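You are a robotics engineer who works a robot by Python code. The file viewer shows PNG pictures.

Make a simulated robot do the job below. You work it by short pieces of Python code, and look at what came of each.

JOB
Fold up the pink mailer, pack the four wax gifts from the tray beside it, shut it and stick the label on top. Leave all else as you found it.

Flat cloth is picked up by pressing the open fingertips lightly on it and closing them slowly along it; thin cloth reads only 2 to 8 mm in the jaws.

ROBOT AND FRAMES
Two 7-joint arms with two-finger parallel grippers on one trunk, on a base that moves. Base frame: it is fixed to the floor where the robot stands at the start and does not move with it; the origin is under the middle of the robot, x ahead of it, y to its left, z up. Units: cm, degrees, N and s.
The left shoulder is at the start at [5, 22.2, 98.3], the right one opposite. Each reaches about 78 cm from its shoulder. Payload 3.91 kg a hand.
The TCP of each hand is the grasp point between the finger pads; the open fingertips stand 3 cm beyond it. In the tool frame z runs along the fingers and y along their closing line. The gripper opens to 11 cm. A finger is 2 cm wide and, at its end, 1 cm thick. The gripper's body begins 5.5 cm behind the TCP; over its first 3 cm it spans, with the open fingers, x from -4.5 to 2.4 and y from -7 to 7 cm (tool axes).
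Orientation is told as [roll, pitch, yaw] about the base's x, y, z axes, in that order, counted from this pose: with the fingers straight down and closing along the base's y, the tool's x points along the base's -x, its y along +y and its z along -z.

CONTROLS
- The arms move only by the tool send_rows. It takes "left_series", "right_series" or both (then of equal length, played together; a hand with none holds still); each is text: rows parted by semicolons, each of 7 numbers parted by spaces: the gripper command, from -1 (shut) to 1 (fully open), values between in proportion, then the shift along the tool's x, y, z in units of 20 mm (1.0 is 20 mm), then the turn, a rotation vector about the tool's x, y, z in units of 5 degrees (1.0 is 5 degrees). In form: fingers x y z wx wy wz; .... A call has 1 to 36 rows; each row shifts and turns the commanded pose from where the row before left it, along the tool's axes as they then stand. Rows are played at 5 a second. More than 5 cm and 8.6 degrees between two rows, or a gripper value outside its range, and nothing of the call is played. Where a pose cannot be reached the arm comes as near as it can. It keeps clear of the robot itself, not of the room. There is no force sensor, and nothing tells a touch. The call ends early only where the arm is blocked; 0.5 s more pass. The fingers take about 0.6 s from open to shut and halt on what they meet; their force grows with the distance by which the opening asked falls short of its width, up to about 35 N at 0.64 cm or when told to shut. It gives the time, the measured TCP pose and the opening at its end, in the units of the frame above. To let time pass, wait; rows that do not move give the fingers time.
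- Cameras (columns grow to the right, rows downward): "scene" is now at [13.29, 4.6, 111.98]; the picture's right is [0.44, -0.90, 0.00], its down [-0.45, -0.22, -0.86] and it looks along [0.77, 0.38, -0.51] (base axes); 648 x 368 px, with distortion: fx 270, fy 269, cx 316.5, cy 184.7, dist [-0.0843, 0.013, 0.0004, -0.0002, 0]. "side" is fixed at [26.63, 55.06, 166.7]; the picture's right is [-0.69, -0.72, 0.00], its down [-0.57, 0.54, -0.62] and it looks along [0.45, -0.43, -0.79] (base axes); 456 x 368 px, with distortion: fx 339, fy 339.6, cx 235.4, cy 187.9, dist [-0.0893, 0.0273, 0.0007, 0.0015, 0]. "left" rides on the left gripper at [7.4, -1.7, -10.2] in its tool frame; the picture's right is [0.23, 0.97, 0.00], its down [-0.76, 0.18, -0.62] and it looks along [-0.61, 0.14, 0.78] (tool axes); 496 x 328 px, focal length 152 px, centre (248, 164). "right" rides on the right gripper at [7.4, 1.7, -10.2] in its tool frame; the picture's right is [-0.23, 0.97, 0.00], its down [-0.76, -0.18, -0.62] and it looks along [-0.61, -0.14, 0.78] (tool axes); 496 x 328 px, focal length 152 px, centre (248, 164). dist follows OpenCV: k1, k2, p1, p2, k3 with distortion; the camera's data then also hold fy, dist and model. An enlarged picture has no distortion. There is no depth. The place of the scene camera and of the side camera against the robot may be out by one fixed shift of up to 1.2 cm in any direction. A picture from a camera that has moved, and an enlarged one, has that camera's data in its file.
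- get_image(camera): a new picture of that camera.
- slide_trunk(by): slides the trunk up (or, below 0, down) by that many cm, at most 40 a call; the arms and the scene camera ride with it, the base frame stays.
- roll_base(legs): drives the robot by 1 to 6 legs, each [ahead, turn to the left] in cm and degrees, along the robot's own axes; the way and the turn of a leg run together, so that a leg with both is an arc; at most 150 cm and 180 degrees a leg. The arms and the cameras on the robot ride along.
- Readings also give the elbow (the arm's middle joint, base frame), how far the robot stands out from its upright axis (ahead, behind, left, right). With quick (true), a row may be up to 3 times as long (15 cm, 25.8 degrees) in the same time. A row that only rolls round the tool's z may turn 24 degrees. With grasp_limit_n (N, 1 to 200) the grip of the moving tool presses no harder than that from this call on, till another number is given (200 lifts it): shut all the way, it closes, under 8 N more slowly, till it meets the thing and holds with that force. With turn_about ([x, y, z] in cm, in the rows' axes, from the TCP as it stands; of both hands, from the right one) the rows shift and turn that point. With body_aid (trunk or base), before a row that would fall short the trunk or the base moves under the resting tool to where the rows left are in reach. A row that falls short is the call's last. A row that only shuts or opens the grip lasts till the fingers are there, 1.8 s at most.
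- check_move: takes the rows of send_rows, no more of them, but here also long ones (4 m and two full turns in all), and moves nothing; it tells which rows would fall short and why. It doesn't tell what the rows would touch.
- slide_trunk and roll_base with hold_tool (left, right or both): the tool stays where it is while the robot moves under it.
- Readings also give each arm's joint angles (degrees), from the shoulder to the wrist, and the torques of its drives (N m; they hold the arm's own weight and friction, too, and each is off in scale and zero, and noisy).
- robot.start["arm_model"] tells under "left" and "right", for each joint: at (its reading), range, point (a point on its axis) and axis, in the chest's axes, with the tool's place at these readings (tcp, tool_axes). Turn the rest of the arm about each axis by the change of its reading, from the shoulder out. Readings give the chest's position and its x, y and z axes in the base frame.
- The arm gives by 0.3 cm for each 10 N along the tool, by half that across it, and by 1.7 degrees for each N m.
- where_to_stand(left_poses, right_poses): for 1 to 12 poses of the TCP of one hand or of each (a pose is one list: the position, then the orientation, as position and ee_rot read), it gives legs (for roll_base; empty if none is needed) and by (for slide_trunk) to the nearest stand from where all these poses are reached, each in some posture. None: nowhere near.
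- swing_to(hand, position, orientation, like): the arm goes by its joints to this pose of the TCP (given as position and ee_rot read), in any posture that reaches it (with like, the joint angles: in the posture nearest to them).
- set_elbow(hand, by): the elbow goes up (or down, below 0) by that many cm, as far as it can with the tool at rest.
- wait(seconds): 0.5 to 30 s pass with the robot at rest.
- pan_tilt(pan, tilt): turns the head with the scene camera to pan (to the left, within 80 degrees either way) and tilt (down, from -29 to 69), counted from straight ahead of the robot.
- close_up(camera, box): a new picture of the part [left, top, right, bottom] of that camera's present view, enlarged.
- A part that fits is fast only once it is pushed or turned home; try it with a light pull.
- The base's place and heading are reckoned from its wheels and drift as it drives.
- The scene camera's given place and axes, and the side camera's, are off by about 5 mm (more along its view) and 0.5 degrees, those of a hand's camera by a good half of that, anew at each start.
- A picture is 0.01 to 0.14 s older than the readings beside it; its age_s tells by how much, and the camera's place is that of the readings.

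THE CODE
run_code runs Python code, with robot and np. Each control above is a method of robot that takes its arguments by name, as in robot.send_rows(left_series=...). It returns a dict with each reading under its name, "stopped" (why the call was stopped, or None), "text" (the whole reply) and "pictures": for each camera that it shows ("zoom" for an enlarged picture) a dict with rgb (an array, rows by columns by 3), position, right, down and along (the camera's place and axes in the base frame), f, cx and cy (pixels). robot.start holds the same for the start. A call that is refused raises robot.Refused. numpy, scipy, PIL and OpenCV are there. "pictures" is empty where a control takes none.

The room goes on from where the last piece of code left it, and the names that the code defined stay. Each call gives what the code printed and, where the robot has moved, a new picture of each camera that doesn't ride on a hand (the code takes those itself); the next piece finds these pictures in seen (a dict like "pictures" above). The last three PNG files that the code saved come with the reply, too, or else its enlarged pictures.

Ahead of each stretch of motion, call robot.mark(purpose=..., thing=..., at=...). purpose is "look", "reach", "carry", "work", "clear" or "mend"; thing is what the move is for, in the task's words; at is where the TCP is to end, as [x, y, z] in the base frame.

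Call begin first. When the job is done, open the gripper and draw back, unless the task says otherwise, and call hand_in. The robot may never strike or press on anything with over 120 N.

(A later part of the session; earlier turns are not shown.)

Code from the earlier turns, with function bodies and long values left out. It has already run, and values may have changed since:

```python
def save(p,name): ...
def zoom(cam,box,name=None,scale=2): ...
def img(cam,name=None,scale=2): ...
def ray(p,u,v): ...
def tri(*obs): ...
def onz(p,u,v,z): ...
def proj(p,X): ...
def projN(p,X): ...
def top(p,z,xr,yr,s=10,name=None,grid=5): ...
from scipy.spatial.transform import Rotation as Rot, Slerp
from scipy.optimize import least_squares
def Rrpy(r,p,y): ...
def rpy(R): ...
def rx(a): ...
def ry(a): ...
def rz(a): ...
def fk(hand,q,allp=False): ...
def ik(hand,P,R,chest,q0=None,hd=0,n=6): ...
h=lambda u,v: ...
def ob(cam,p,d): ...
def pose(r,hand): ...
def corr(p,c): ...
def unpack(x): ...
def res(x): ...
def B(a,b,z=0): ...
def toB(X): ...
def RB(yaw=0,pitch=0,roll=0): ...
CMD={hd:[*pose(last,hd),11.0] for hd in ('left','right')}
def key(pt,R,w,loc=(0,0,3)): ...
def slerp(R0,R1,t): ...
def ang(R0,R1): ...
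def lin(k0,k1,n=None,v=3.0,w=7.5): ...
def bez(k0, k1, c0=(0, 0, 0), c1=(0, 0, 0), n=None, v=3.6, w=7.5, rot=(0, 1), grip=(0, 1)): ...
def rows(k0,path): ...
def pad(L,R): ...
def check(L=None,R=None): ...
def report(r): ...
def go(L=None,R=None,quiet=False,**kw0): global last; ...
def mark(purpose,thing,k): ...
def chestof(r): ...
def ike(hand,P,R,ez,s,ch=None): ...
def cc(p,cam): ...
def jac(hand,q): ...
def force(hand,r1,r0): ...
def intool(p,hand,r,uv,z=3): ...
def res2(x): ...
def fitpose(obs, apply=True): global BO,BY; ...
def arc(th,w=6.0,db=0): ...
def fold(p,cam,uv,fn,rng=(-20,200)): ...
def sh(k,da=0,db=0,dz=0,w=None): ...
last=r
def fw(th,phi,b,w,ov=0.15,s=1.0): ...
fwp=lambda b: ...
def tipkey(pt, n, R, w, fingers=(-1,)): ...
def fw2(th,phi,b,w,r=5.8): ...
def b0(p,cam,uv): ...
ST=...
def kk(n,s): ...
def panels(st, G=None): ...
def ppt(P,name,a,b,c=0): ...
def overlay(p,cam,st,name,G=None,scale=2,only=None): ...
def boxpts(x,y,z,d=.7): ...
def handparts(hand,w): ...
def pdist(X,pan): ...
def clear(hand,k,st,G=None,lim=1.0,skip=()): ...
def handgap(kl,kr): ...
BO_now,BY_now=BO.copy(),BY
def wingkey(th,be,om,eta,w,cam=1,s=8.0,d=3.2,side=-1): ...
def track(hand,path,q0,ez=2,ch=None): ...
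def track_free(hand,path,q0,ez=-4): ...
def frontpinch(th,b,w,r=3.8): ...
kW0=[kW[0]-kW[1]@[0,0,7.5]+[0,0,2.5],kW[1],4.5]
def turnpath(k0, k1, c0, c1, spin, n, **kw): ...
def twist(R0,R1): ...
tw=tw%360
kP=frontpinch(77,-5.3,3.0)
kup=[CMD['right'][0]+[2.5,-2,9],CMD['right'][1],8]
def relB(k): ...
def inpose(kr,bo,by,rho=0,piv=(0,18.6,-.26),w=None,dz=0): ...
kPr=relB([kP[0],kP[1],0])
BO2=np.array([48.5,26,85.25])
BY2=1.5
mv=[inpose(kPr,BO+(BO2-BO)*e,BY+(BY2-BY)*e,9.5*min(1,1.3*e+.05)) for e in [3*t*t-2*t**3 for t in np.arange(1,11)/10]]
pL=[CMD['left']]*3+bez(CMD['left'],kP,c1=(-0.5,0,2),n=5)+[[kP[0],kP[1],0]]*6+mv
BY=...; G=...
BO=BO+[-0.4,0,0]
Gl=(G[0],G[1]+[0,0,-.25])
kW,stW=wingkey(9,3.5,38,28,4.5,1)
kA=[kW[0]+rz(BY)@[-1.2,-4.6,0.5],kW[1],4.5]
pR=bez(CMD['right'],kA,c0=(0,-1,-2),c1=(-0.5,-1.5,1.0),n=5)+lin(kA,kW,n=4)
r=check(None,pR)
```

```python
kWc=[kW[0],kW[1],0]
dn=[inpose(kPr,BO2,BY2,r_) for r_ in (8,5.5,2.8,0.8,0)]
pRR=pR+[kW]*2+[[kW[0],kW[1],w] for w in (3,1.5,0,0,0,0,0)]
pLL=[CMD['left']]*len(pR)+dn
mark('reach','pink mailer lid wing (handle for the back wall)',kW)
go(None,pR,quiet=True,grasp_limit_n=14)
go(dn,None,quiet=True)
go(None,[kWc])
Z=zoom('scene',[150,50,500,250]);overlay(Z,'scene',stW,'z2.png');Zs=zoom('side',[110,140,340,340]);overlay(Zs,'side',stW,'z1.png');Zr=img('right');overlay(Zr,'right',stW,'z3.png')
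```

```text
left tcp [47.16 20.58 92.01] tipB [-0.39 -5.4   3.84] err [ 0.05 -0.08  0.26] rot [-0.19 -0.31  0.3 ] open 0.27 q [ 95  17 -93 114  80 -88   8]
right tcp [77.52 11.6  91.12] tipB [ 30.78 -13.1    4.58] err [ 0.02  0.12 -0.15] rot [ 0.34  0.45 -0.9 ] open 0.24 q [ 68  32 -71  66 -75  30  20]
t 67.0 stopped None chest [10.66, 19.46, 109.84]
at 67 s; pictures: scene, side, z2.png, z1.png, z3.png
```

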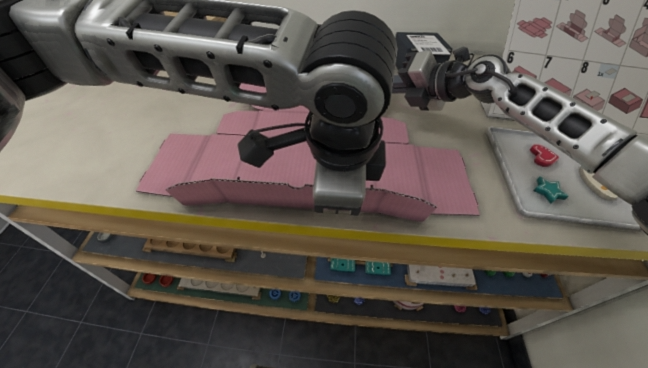

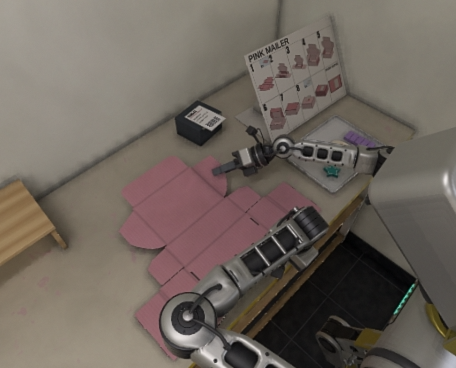

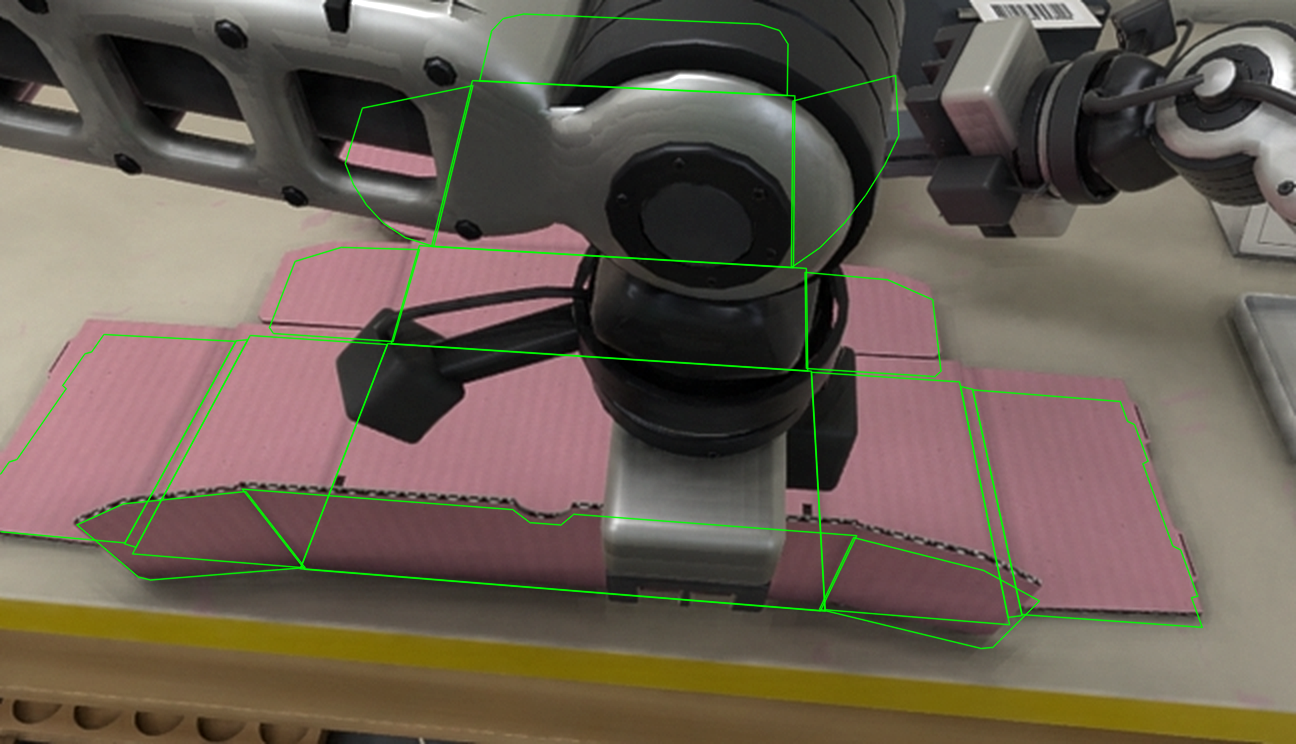

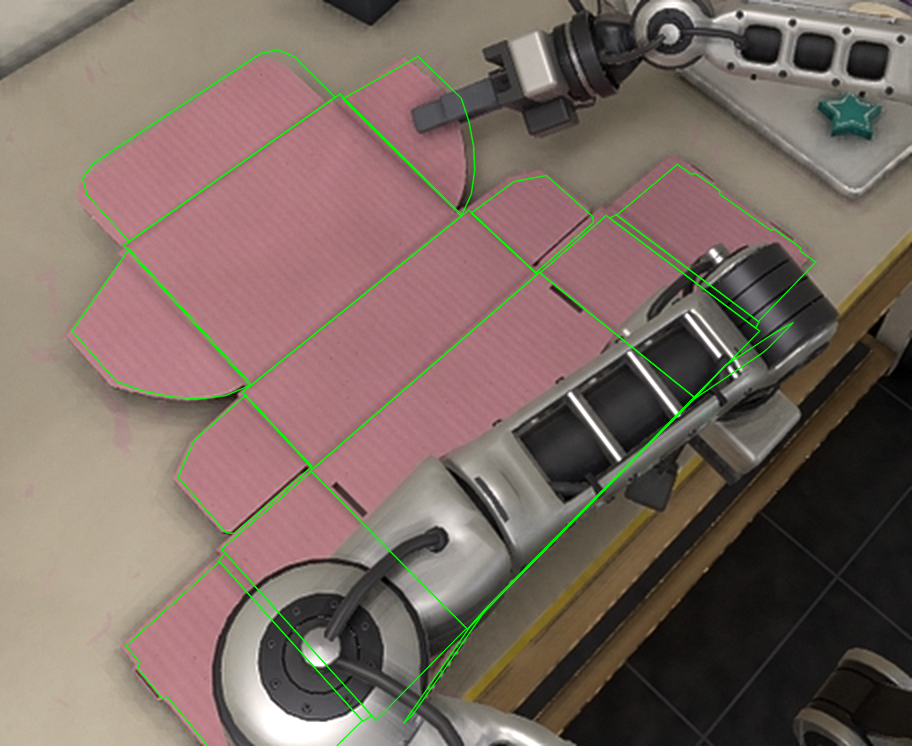

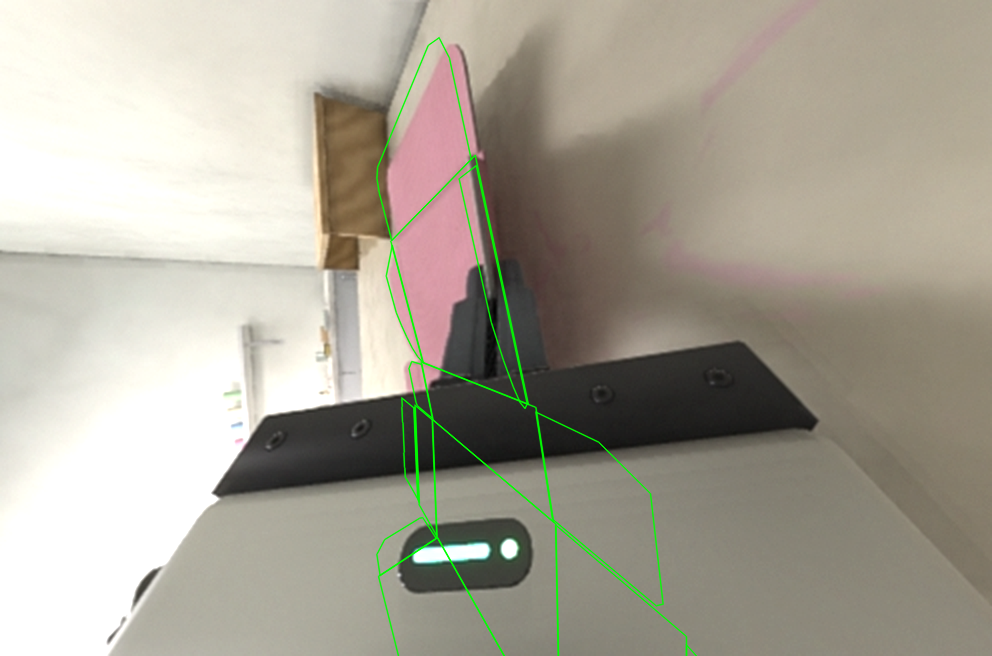

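```python
k0=CMD['left'];kup=[k0[0]-k0[1]@[0,0,5.2],k0[1],3.5]
kF=key(B(5.4,0,0.4),RB(-90),6)
pL=[[k0[0],k0[1],2.0],[k0[0]-k0[1]@[0,0,1.5],k0[1],3.5]]+bez([k0[0]-k0[1]@[0,0,1.5],k0[1],3.5],kF,c0=-k0[1]@[0,0,10],c1=(0,0,15),n=10,grip=(.2,.7))+[key(B(5.4,0,z),RB(-90),6) for z in (-.4,-.9)]
for k in pL: print(toB(k[0]+k[1]@[0,0,3]),clear('left',k,stW,lim=.6,skip=['floor']))
```

```text
[-0.45 -5.31  3.57] ['f-/front 0.5']
[-0.79 -5.31  5.03] []
[-1.12 -5.27  6.45] []
[-1.27 -5.05  8.43] []
[-0.79 -4.41 10.66] []
[ 0.89 -3.09 12.03] []
[ 2.97 -1.68 11.03] []
[ 4.31 -0.81  8.76] []
[ 5.03 -0.34  6.23] []
[ 5.35 -0.11  3.86] []
[ 5.44 -0.02  1.86] []
[ 5.4 -0.   0.4] []
[ 5.4 -0.  -0.4] ['f+/table -0.2', 'f-/table -0.2']
[ 5.4 -0.  -0.9] ['f+/table -0.7', 'f-/table -0.7']
at 67 s; pictures: none, as the robot has not moved
```

```python
pL=[[k0[0],k0[1],2.0],[k0[0]-k0[1]@[0,0,1.5],k0[1],3.5]]+bez([k0[0]-k0[1]@[0,0,1.5],k0[1],3.5],kF,c0=-k0[1]@[0,0,7.5],c1=(0,0,12),n=9,grip=(.2,.7))+[key(B(5.4,0,z),RB(-90),6) for z in (-.4,-.9)]
dense=sum([lin(a,b,n=3) for a,b in zip(pL[1:-3],pL[2:-2])],[])
bad=[c for k in dense for c in clear('left',k,stW,lim=.5,skip=['floor']) if 'table' not in c];print(bad)
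if not bad:
    mark('reach','pink mailer floor (hold it down)',pL[-1])
    go(pL,None)
    Z=zoom('scene',[150,50,500,250]);overlay(Z,'scene',stW,'z2.png');Zs=zoom('side',[110,140,340,340]);overlay(Zs,'side',stW,'z1.png');Zl=zoom('left',[60,0,440,230],'z3.png')
```

```text
[]
left tcp [53.48 26.03 88.3 ] tipB [ 5.38 -0.12  0.05] err [-0.02 -0.11  0.95] rot [-0.1 -0.1  0. ] open 5.95 q [ 88  24 -92  97  88 -87 -17]
right tcp [77.5  11.44 90.97] tipB [ 30.75 -13.24   4.44] err [-0.   -0.04 -0.3 ] rot [ 0.18 -0.14 -0.35] open 0.24 q [ 68  32 -70  65 -74  30  18]
t 70.1 stopped None chest [10.71, 19.36, 109.54]
at 70 s; pictures: scene, side, z2.png, z1.png, z3.png
```

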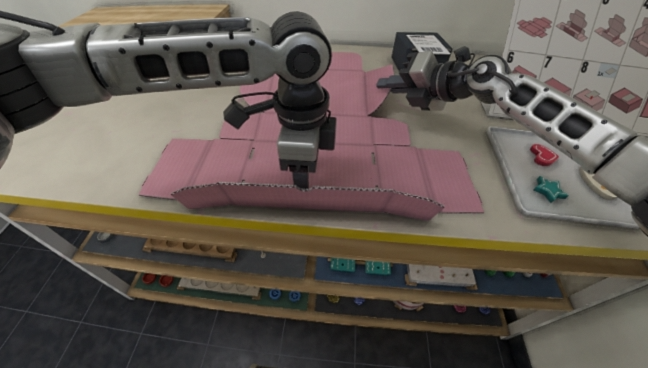

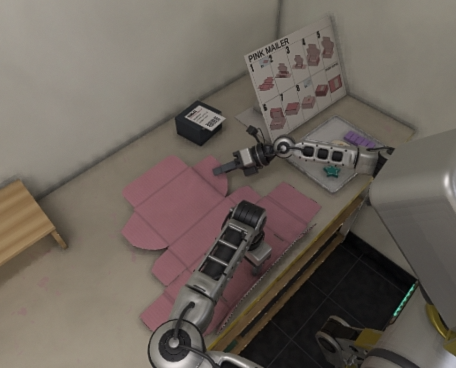

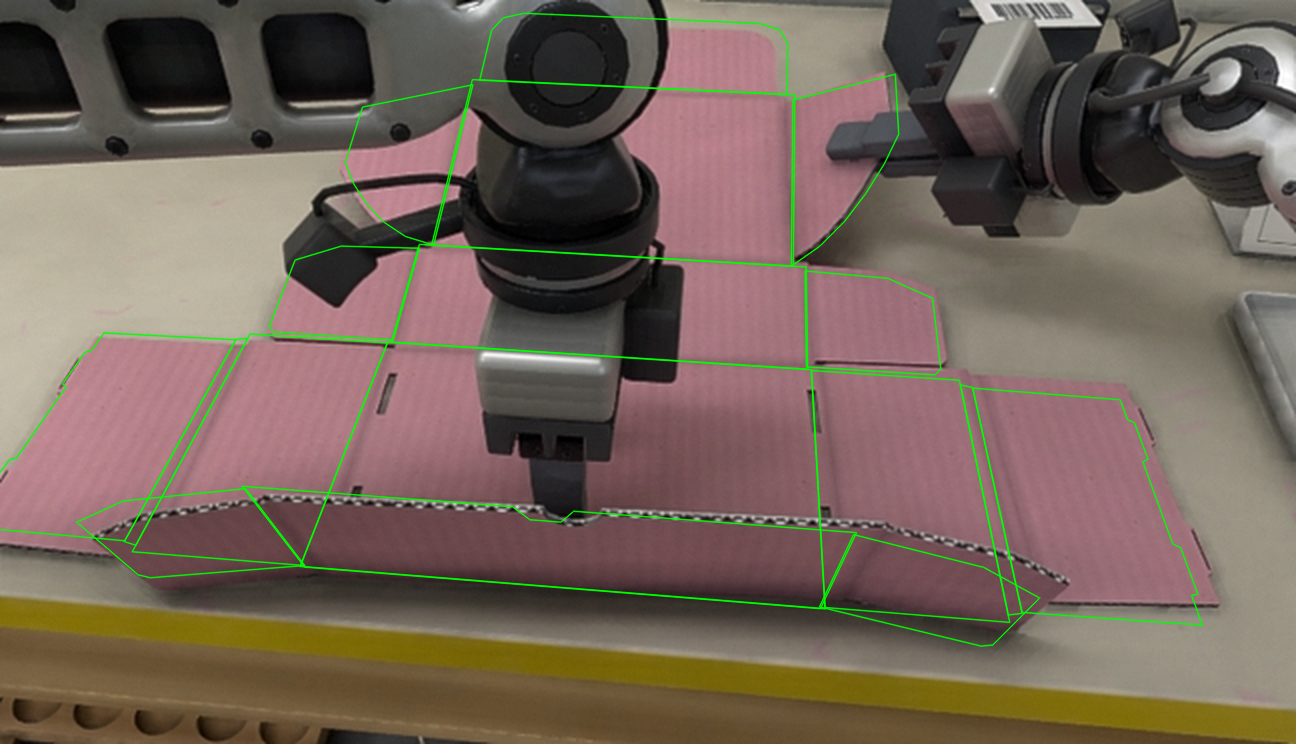

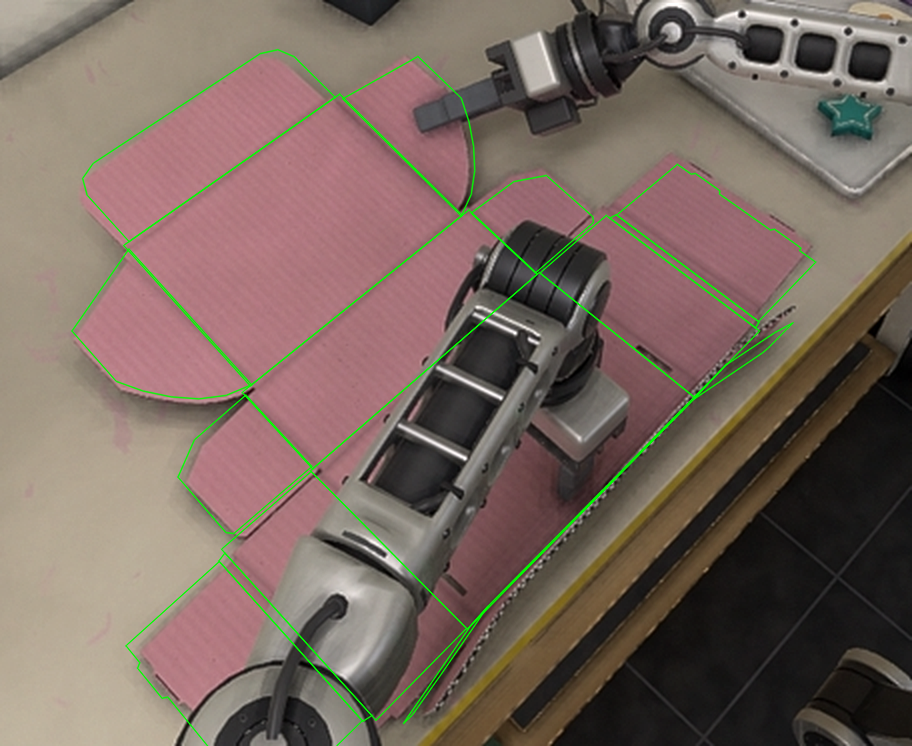

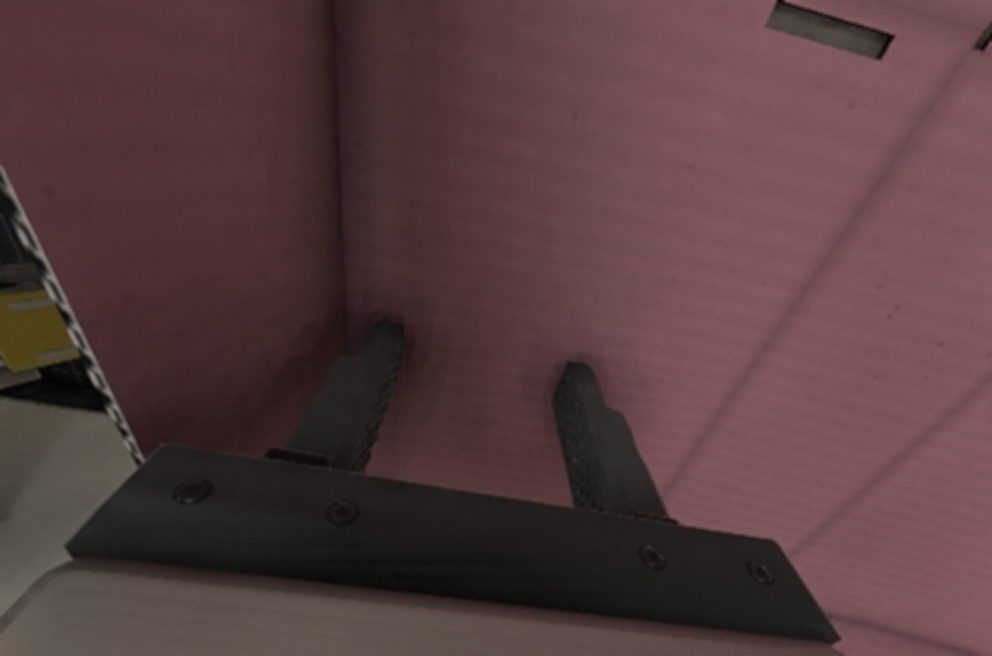

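```python
fitpose([(Z,'scene','slotF+',(387,394)),(Z,'scene','slotF-',(815,411)),(Z,'scene','flF+',(394,346)),(Z,'scene','flF-',(815,363)),(Z,'scene','flapN-',(1218,604)),(Z,'scene','flapF-',(1127,385)),(Z,'scene','flapF+',(102,338)),(Z,'scene','wallF-',(966,371)),(Zl,'left','slotF+',(830,30)),(Zs,'side','slotN-',(654,358)),(Zs,'side','flF+',(320,470))])
def fitwing(th0=9,be0=3.5):
    P,R=pose(last,'right')
    def f(x):
        k,_=wingkey(x[0],x[1],x[2],x[3],0,1,x[4],x[5]);return np.r_[k[0]-P,np.degrees(Rot.from_matrix(k[1]@R.T).as_rotvec())*.3]
    s=least_squares(f,[th0,be0,38,28,8,3.2]);print('th,be,om,eta,s,d',s.x,s.fun);return s.x
xw=fitwing()
sW,dW=xw[4],xw[5]
def wk(th,be,om,eta,w=0): return wingkey(th,be,om,eta,w,1,sW,dW)
def wpath(seq,step=7.0):
    out=[];seq=np.array(seq,float)
    for a,b in zip(seq[:-1],seq[1:]):
        n=max(1,int(np.ceil(ang(wk(*a)[0][1],wk(*b)[0][1])/step)));out+=[wk(*(a+(b-a)*t)) for t in np.arange(1,n+1)/n]
    return out
pw=wpath([tuple(xw[:4]),(25,8,37,25),(45,13,35,19),(62,16,33,14),(80,18,30,10)])
for k,st in pw[1::2]+pw[-1:]: print(round(st['back']),clear('right',k,st,skip=[('f+','wing_1'),('f-','wing_1')]),clear('left',CMD['left'],st,lim=2,skip=['floor','front']))
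r=check(None,[k for k,_ in pw]);print(len(pw))
```

```text
pose [48.09 25.03  3.61] res [-0.3 -0.2 -0.7  0.4  0.1 -0.2  0.3 -0.1 -0.4  0.8 -1.   0.3 -0.7  2.8  0.4 -0.4  0.9  1.2  0.   0.8 -0.1 -0.7]
th,be,om,eta,s,d [ 7.97  2.76 38.32 31.1   7.47  3.46] [ 0. -0.  0.  0.  0.  0.]
19 [] ['f+/table -0.7', 'f-/table -0.7']
30 [] ['f+/table -0.7', 'f-/table -0.7']
40 [] ['f+/table -0.7', 'f-/table -0.7']
51 [] ['f+/table -0.7', 'f-/table -0.7']
62 [] ['f+/table -0.7', 'f-/table -0.7']
74 [] ['f+/table -0.7', 'f-/table -0.7']
80 [] ['f+/table -0.7', 'f-/table -0.7']
check: every row is in reach
13
at 70 s; pictures: scene, side
```

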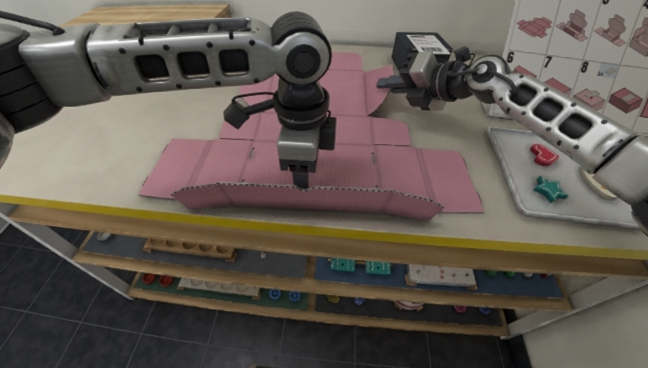

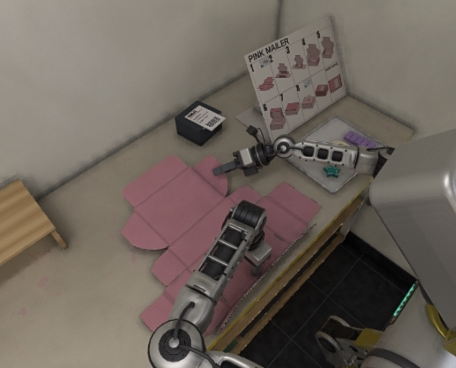

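```python
def wingkey(th,be,om,eta,w,cam=1,s=8.0,d=3.2,side=-1,lz=1.2):
    st=dict(ST,back=th,lid=be);st[kk('wing',side)]=om;P=panels(st);o_,e,u,m,_=P[kk('wing',side)]
    z=-e*np.cos(np.radians(eta))+u*np.sin(np.radians(eta));x=cam*(u*np.cos(np.radians(eta))+e*np.sin(np.radians(eta)));y=np.cross(z,x)
    R=rz(BY)@np.stack([x,y,z],1);return key(B(*(o_+d*e+s*u)),R,w,(0,0,lz)),st
xw=fitwing();sW,dW=xw[4],xw[5]
pw=wpath([tuple(xw[:4]),(25,8,37,26),(45,13,35,20),(62,16,33,15),(80,18,30,10)],6)
mark('work','pink mailer back wall',pw[-1][0])
go(None,[k for k,_ in pw]);stW=pw[-1][1]
Z=zoom('scene',[150,30,500,250]);overlay(Z,'scene',stW,'z2.png');Zs=zoom('side',[110,140,340,340]);overlay(Zs,'side',stW,'z1.png');Zr=img('right');overlay(Zr,'right',stW,'z3.png')
```

```text
th,be,om,eta,s,d [ 7.97  2.76 38.32 31.1   6.54  5.  ] [-0.  0.  0. -0. -0. -0.]
left tcp [53.47 26.02 88.29] tipB [5.44 0.65 0.04] err [-0.04 -0.12  0.94] rot [ 0.  -0.1 -0.1] open 5.95 q [ 88  24 -92  97  88 -87 -17]
right tcp [61.99  9.83 98.75] tipB [ 14.33 -13.5   14.25] err [-0.19 -0.01  0.16] rot [ 0.76  0.23 -0.41] open 0.33 q [ 21  29 -17  99 -55  40 -83]
t 73.7 stopped None chest [10.69, 19.33, 109.51]
at 74 s; pictures: scene, side, z2.png, z1.png, z3.png
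```

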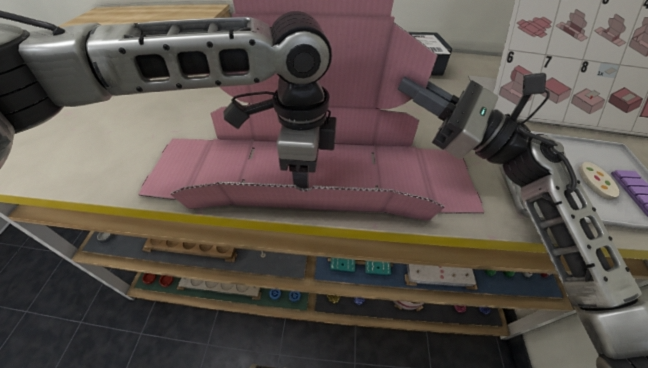

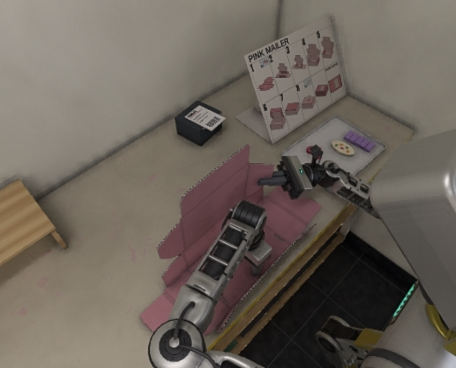

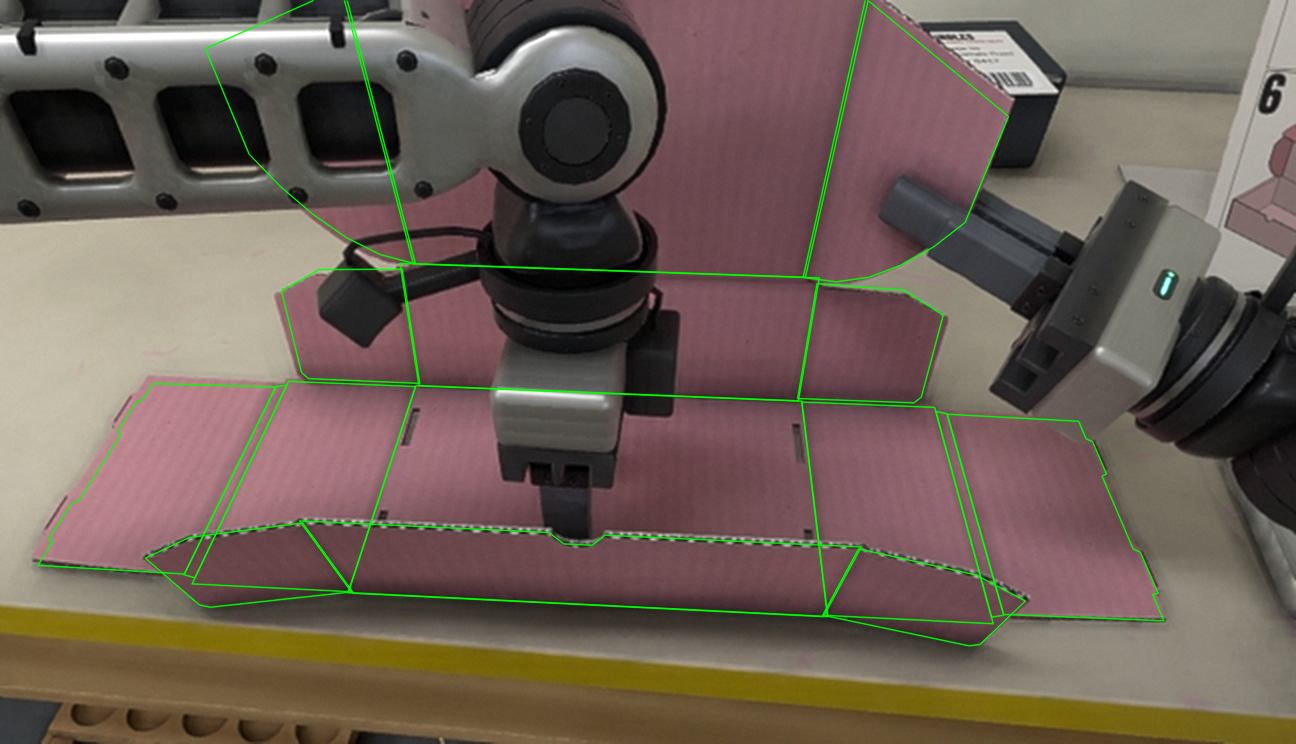

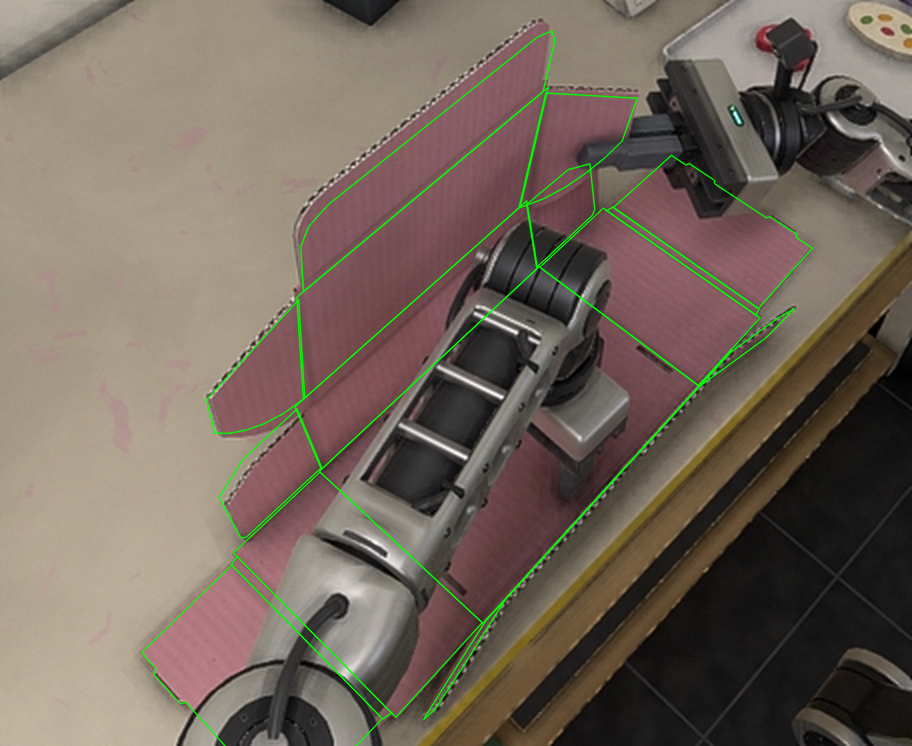

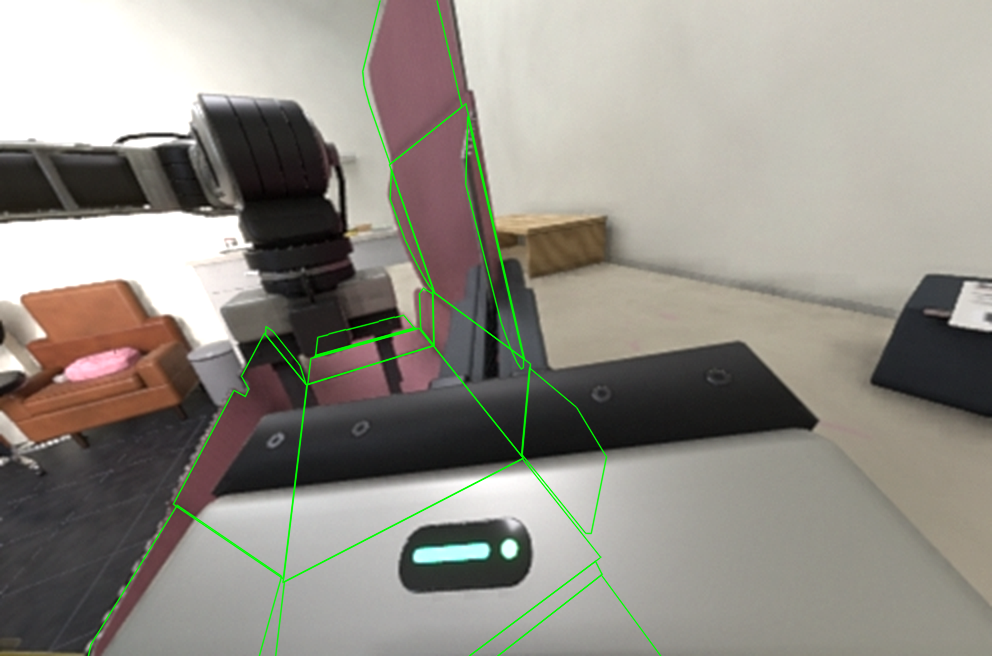

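```python
print('elbow',last['right_elbow'],last['left_elbow'])
def forearm(hand,q):
    chest,hd=chestof(last);pts=[chest+rz(hd)@p for p in fk(hand,q,True)[2]];e,w=pts[3],pts[5]
    X=e+(w-e)*np.linspace(0,1,30)[:,None];edge=45.3-.033*(X[:,1]-25)
    return round(float(np.hypot(np.maximum(edge-X[:,0],0),np.maximum(X[:,2]-85,0)).min()-4.5),1),e.round(),w.round()
print(forearm('right',last['right_joint angles']))
pb=wpath([(80,18,30,10),(54,23,26,10)],6)
pf=wpath([(54,23,26,10),(85,22,15,10),(110,23,2,10),(125,24,-7,10),(135,25,-12,10)],6)
kS=key(B(8,24.2,0.4),RB(-90),11)
for ez in (-21,-12):
    T=track_free('right',[k for k,_ in pf[::3]+pf[-1:]],last['right_joint angles'],ez)
    for (k,st),t in zip(pf[::3]+pf[-1:],T): print(ez,round(st['back']),t,forearm('right',t[1]),clear('right',k,st,skip=[('f+','wing_1'),('f-','wing_1')]),clear('left',kS,st,lim=1.5,skip=['sb1']))
```

```text
elbow [28.13, -16.36, 86.23] [42.91, 52.77, 108.4]
(1.7, array([ 28., -16.,  86.]), array([54., -7., 94.]))
-21 59 (0.0, array([ 34,  28, -21,  85, -61,  50, -64])) (2.5, array([ 33., -15.,  88.]), array([60., -8., 96.])) [] ['f+/table 0.7', 'f-/table 0.7']
-21 75 (0.0, array([ 33,  30, -22,  84, -48,  56, -86])) (2.1, array([ 33., -16.,  89.]), array([60., -9., 95.])) [] ['f+/table 0.7', 'f-/table 0.7']
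-21 90 (0.0, array([  32,   30,  -22,   82,  -42,   66, -104])) (1.3, array([ 32., -16.,  88.]), array([60., -9., 93.])) [] ['f+/table 0.7', 'f-/table 0.7']
-21 105 (0.0, array([  33,   29,  -21,   80,  -45,   79, -116])) (1.3, array([ 33., -16.,  88.]), array([ 61., -10.,  93.])) [] ['f+/table 0.7', 'f-/table 0.7']
-21 118 (0.0, array([  34,   28,  -19,   81,  -51,   87, -126])) (2.0, array([ 33., -16.,  89.]), array([ 61., -10.,  95.])) [] ['f+/table 0.7', 'f-/table 0.7']
-21 128 (0.0, array([  33,   29,  -18,   84,  -57,   92, -134])) (2.5, array([ 33., -16.,  88.]), array([ 60., -10.,  96.])) [] ['f+/table 0.7', 'f-/table 0.7']
-21 135 (0.0, array([  33,   30,  -19,   86,  -60,   93, -139])) (2.9, array([ 33., -16.,  89.]), array([ 60., -10.,  97.])) [] ['f+/table 0.7', 'f-/table 0.7']
-12 59 (0.0, array([ 54,  46, -61,  85, -11,  35, -94])) (6.7, array([ 35., -22.,  97.]), array([60., -7., 96.])) [] ['f+/table 0.7', 'f-/table 0.7']
-12 75 (0.0, array([  53,   48,  -63,   84,   -2,   45, -115])) (4.9, array([ 35., -23.,  97.]), array([60., -9., 94.])) [] ['f+/table 0.7', 'f-/table 0.7']
-12 90 (0.0, array([  53,   48,  -65,   82,   -2,   57, -129])) (3.6, array([ 35., -23.,  97.]), array([ 60., -10.,  93.])) [] ['f+/table 0.7', 'f-/table 0.7']
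-12 105 (0.0, array([  54,   47,  -64,   80,   -9,   67, -139])) (4.3, array([ 35., -23.,  98.]), array([ 61., -10.,  94.])) [] ['f+/table 0.7', 'f-/table 0.7']
-12 118 (0.0, array([  54,   47,  -62,   81,  -18,   73, -147])) (5.5, array([ 35., -23.,  98.]), array([ 61., -10.,  95.])) [] ['f+/table 0.7', 'f-/table 0.7']
-12 128 (0.0, array([  53,   48,  -60,   84,  -27,   75, -152])) (6.4, array([ 35., -23.,  98.]), array([60., -9., 96.])) [] ['f+/table 0.7', 'f-/table 0.7']
-12 135 (0.0, array([  52,   49,  -58,   86,  -32,   74, -156])) (7.1, array([ 34., -23.,  98.]), array([ 60., -10.,  97.])) [] ['f+/table 0.7', 'f-/table 0.7']
at 74 s; pictures: none, as the robot has not moved
```

```python
mark('work','pink mailer back wall',CMD['right'])
r=robot.set_elbow(hand='right',by=11);last=r;print(forearm('right',r['right_joint angles']))
pb=wpath([(80,18,30,10),(54,23,22,0)],6)
go(None,[k for k,_ in pb],quiet=True);print(forearm('right',last['right_joint angles']))
k0=CMD['left'];k1=sh(k0,0,0,1.6)
pL=[k1]+bez(k1,kS,c0=(0,3,2.5),c1=(0,-2,3),n=9,grip=(.3,.8))+[key(B(8,24.2,z),RB(-90),11) for z in (-.4,-1.1)]
print([c for k in pL for c in clear('left',k,pb[-1][1],lim=.8,skip=['floor','sb1','root1','sa1']) if 'table' not in c])
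mark('reach','pink mailer left flap (hold it down, clear of the lid)',pL[-1])
go(pL,None);stW=pb[-1][1]
Z=zoom('scene',[150,30,500,250]);overlay(Z,'scene',stW,'z2.png');Zs=zoom('side',[110,140,340,340]);overlay(Zs,'side',stW,'z1.png')
```

```text
(4.4, array([ 32., -25.,  97.]), array([54., -7., 94.]))
(10.4, array([ 38., -23., 105.]), array([ 63.,  -8., 100.]))
[]
left tcp [54.3  49.67 88.2 ] tipB [ 7.76 24.21 -0.05] err [-0.25  0.    1.05] rot [ 0.11 -0.19  0.09] open 10.74 q [ 88  59 -92 101  88 -86 -46]
right tcp [68.44  9.94 98.54] tipB [ 20.47 -13.56  13.06] err [-0.1   0.09  0.25] rot [ 0.49  0.32 -0.26] open 0.39 q [ 78  47 -91  79   1  38 -89]
t 79.8 stopped None chest [10.57, 19.52, 109.83]
at 80 s; pictures: scene, side, z2.png, z1.png
```

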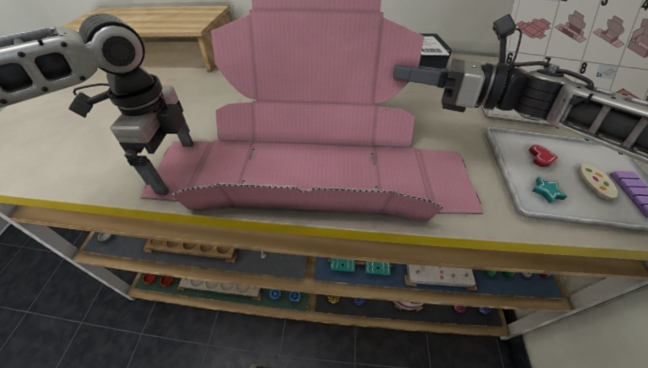

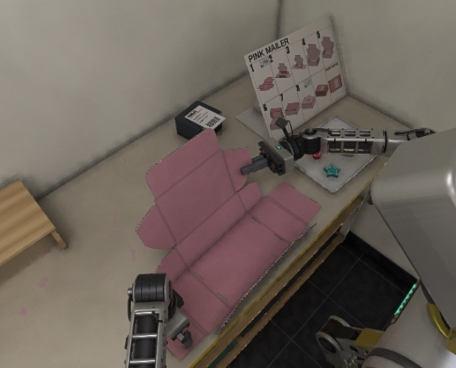

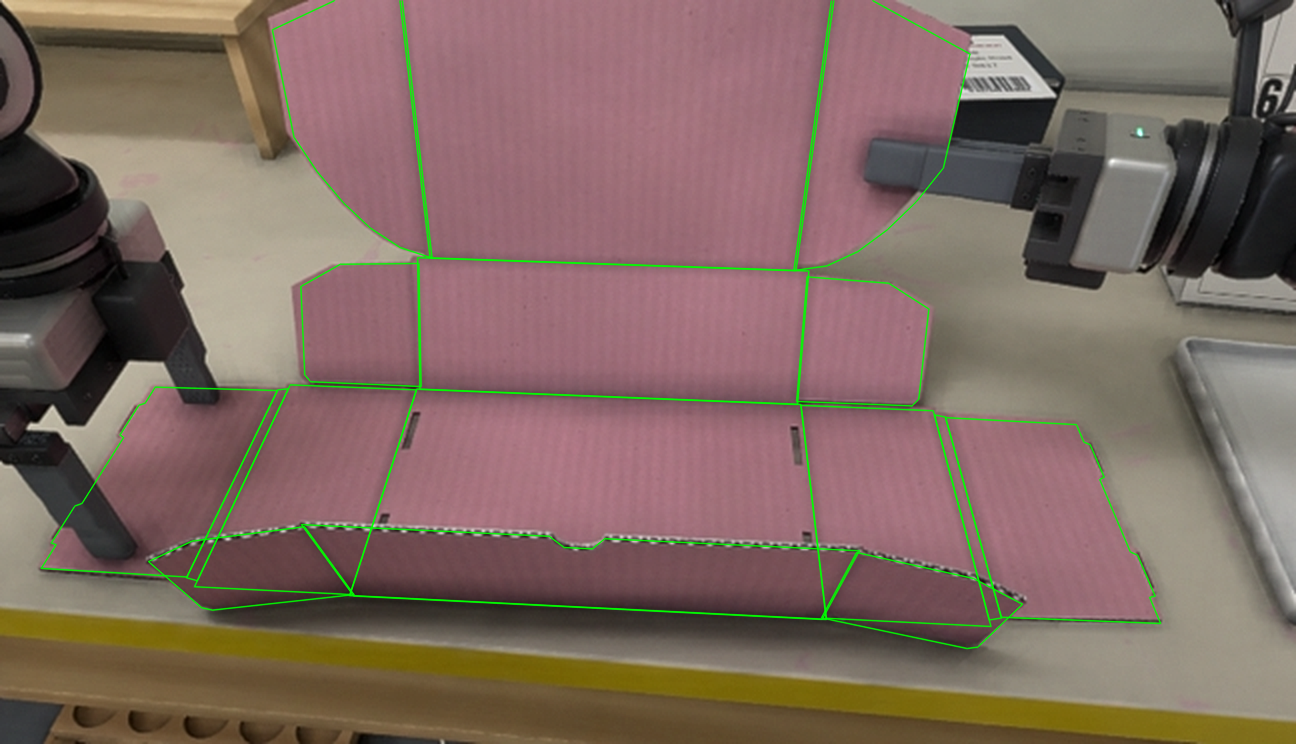

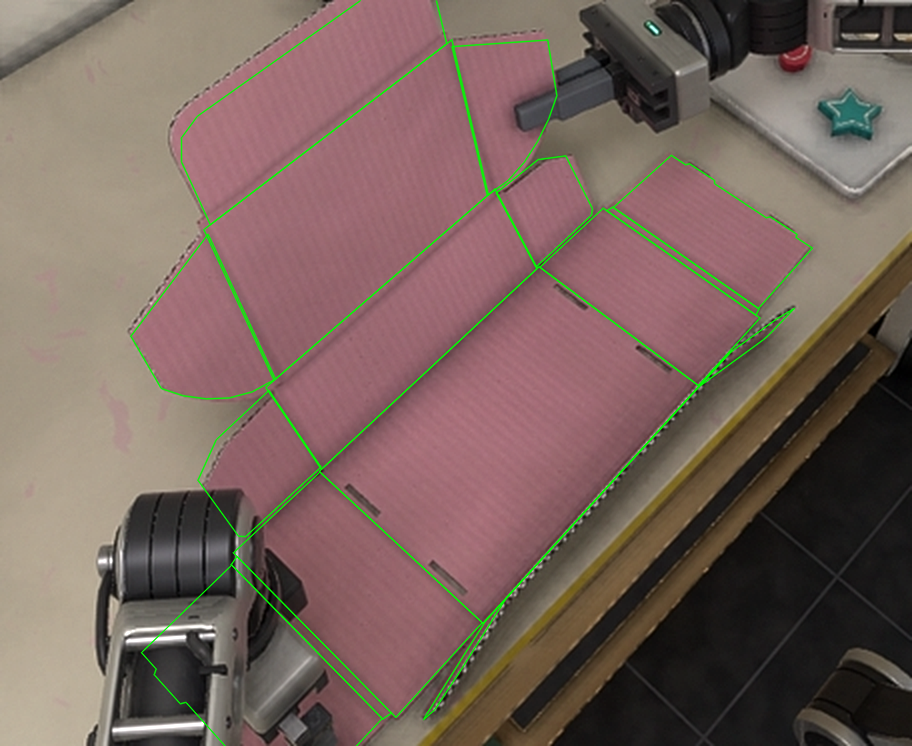

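```python
pf=wpath([(54,23,22,0),(85,23,10,0),(110,24,-2,0),(125,25,-8,0),(136,26,-12,0)],6.5)
r=check(None,[k for k,_ in pf])
print([(round(st['back']),c) for k,st in pf for c in clear('right',k,st,skip=[('f+','wing_1'),('f-','wing_1')])],[(k[0]-k[1]@[0,0,19]).round() for k,_ in pf[::4]+pf[-1:]])
if 'fall short' not in r['text']:
    mark('work','pink mailer back wall',pf[-1][0])
    go(None,[k for k,_ in pf],grasp_limit_n=20);stW=pf[-1][1];print(forearm('right',last['right_joint angles']))
    Z=zoom('scene',[150,30,500,250]);overlay(Z,'scene',stW,'z2.png');Zs=zoom('side',[110,140,340,340]);overlay(Zs,'side',stW,'z1.png');Zl=img('left');overlay(Zl,'left',stW,'z3.png')
```

```text
check: every row is in reach
[] [array([62., -9., 99.]), array([ 61., -10.,  98.]), array([ 60., -10.,  98.]), array([ 58., -10.,  98.]), array([ 56., -10.,  98.])]
left tcp [54.37 49.65 88.22] tipB [ 7.82 24.19 -0.03] err [-0.18 -0.02  1.07] rot [ 0.2   0.01 -0.51] open 10.74 q [ 88  59 -92 101  88 -87 -46]
right tcp [53.38  8.52 93.8 ] tipB [  4.04 -13.87   7.96] err [-0.06 -0.06  0.05] rot [-0.03  0.5   0.09] open 0.25 q [  64   59  -77   97  -23   57 -164]
t 83.5 stopped None chest [10.59, 19.28, 109.28]
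(8.0, array([ 33., -27., 102.]), array([ 56., -10.,  97.]))
at 84 s; pictures: scene, side, z2.png, z1.png, z3.png
```

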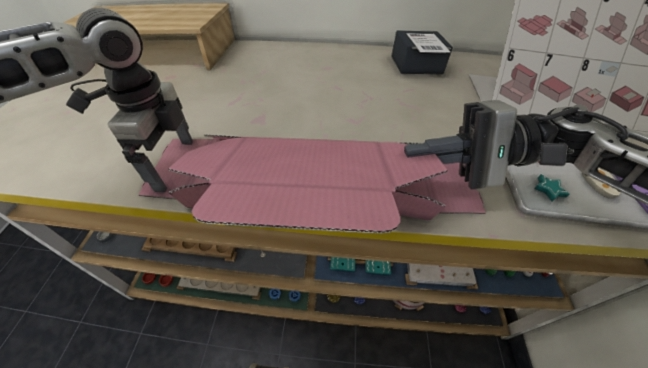

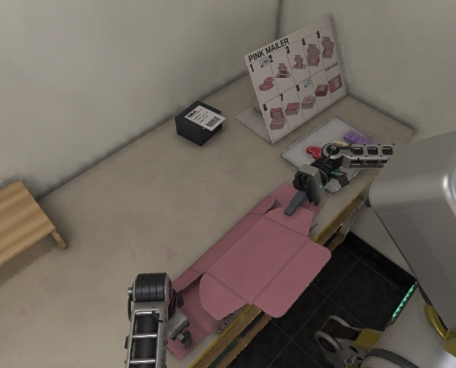

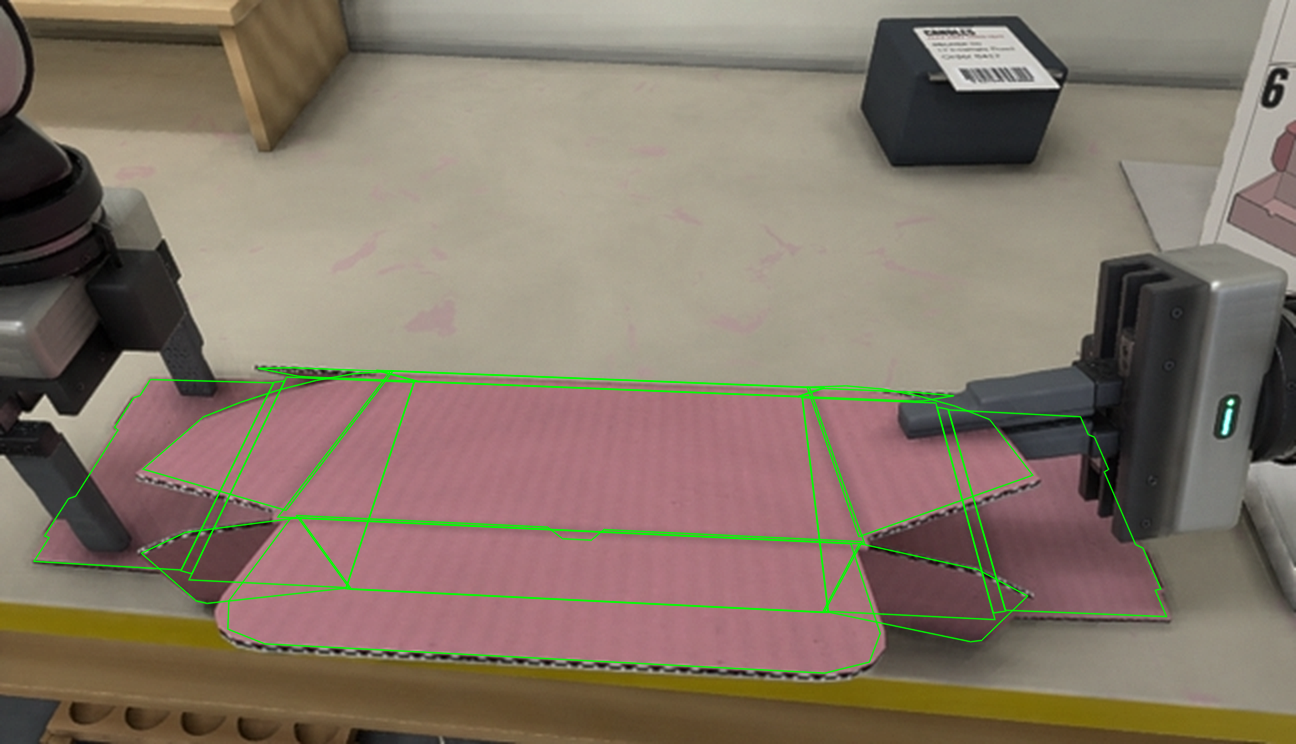

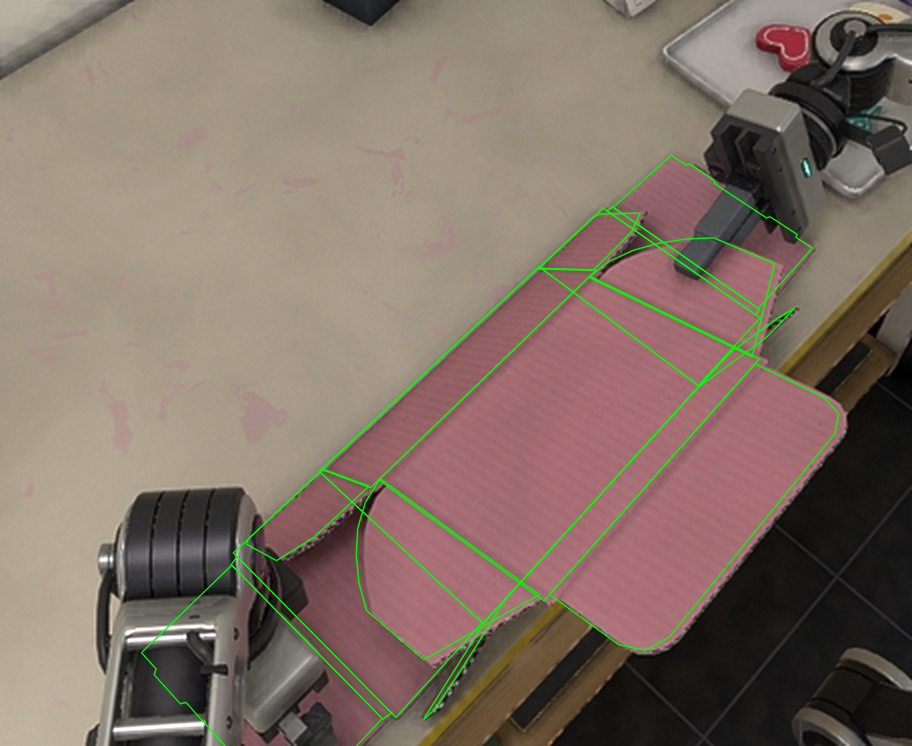

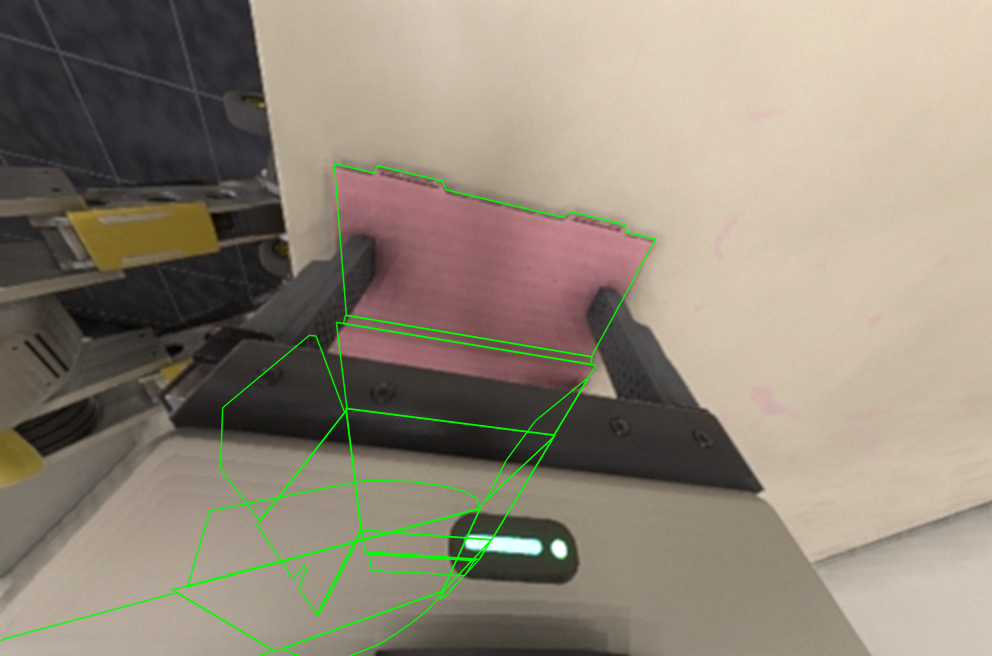

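```python
LBc=zoom('scene',[385,22,455,80],'z3.png');LBs=zoom('side',[170,95,232,148],'z1.png')
pf=wpath([(136,26,-12,0),(140,22,-13,0),(144,18,-14,0)],6.5)
print([(round(st['back']),c) for k,st in pf for c in clear('right',k,st,skip=[('f+','wing_1'),('f-','wing_1')])])
go(None,[k for k,_ in pf]);stW=pf[-1][1]
Zs=zoom('side',[150,170,340,340]);overlay(Zs,'side',stW,'z2.png')
```

```text
[]
left tcp [54.37 49.62 88.22] tipB [ 7.81 24.16 -0.03] err [-0.19 -0.05  1.07] rot [ 0.2   0.01 -0.91] open 10.74 q [ 88  59 -92 101  88 -87 -47]
right tcp [52.84  8.52 93.41] tipB [  3.52 -13.85   7.5 ] err [ 0.03 -0.08  0.29] rot [ 0.59 -0.37 -0.69] open 0.25 q [  64   60  -78   99  -24   56 -163]
t 84.2 stopped None chest [10.59, 19.29, 109.29]
at 84 s; pictures: scene, side, z3.png, z1.png, z2.png
```

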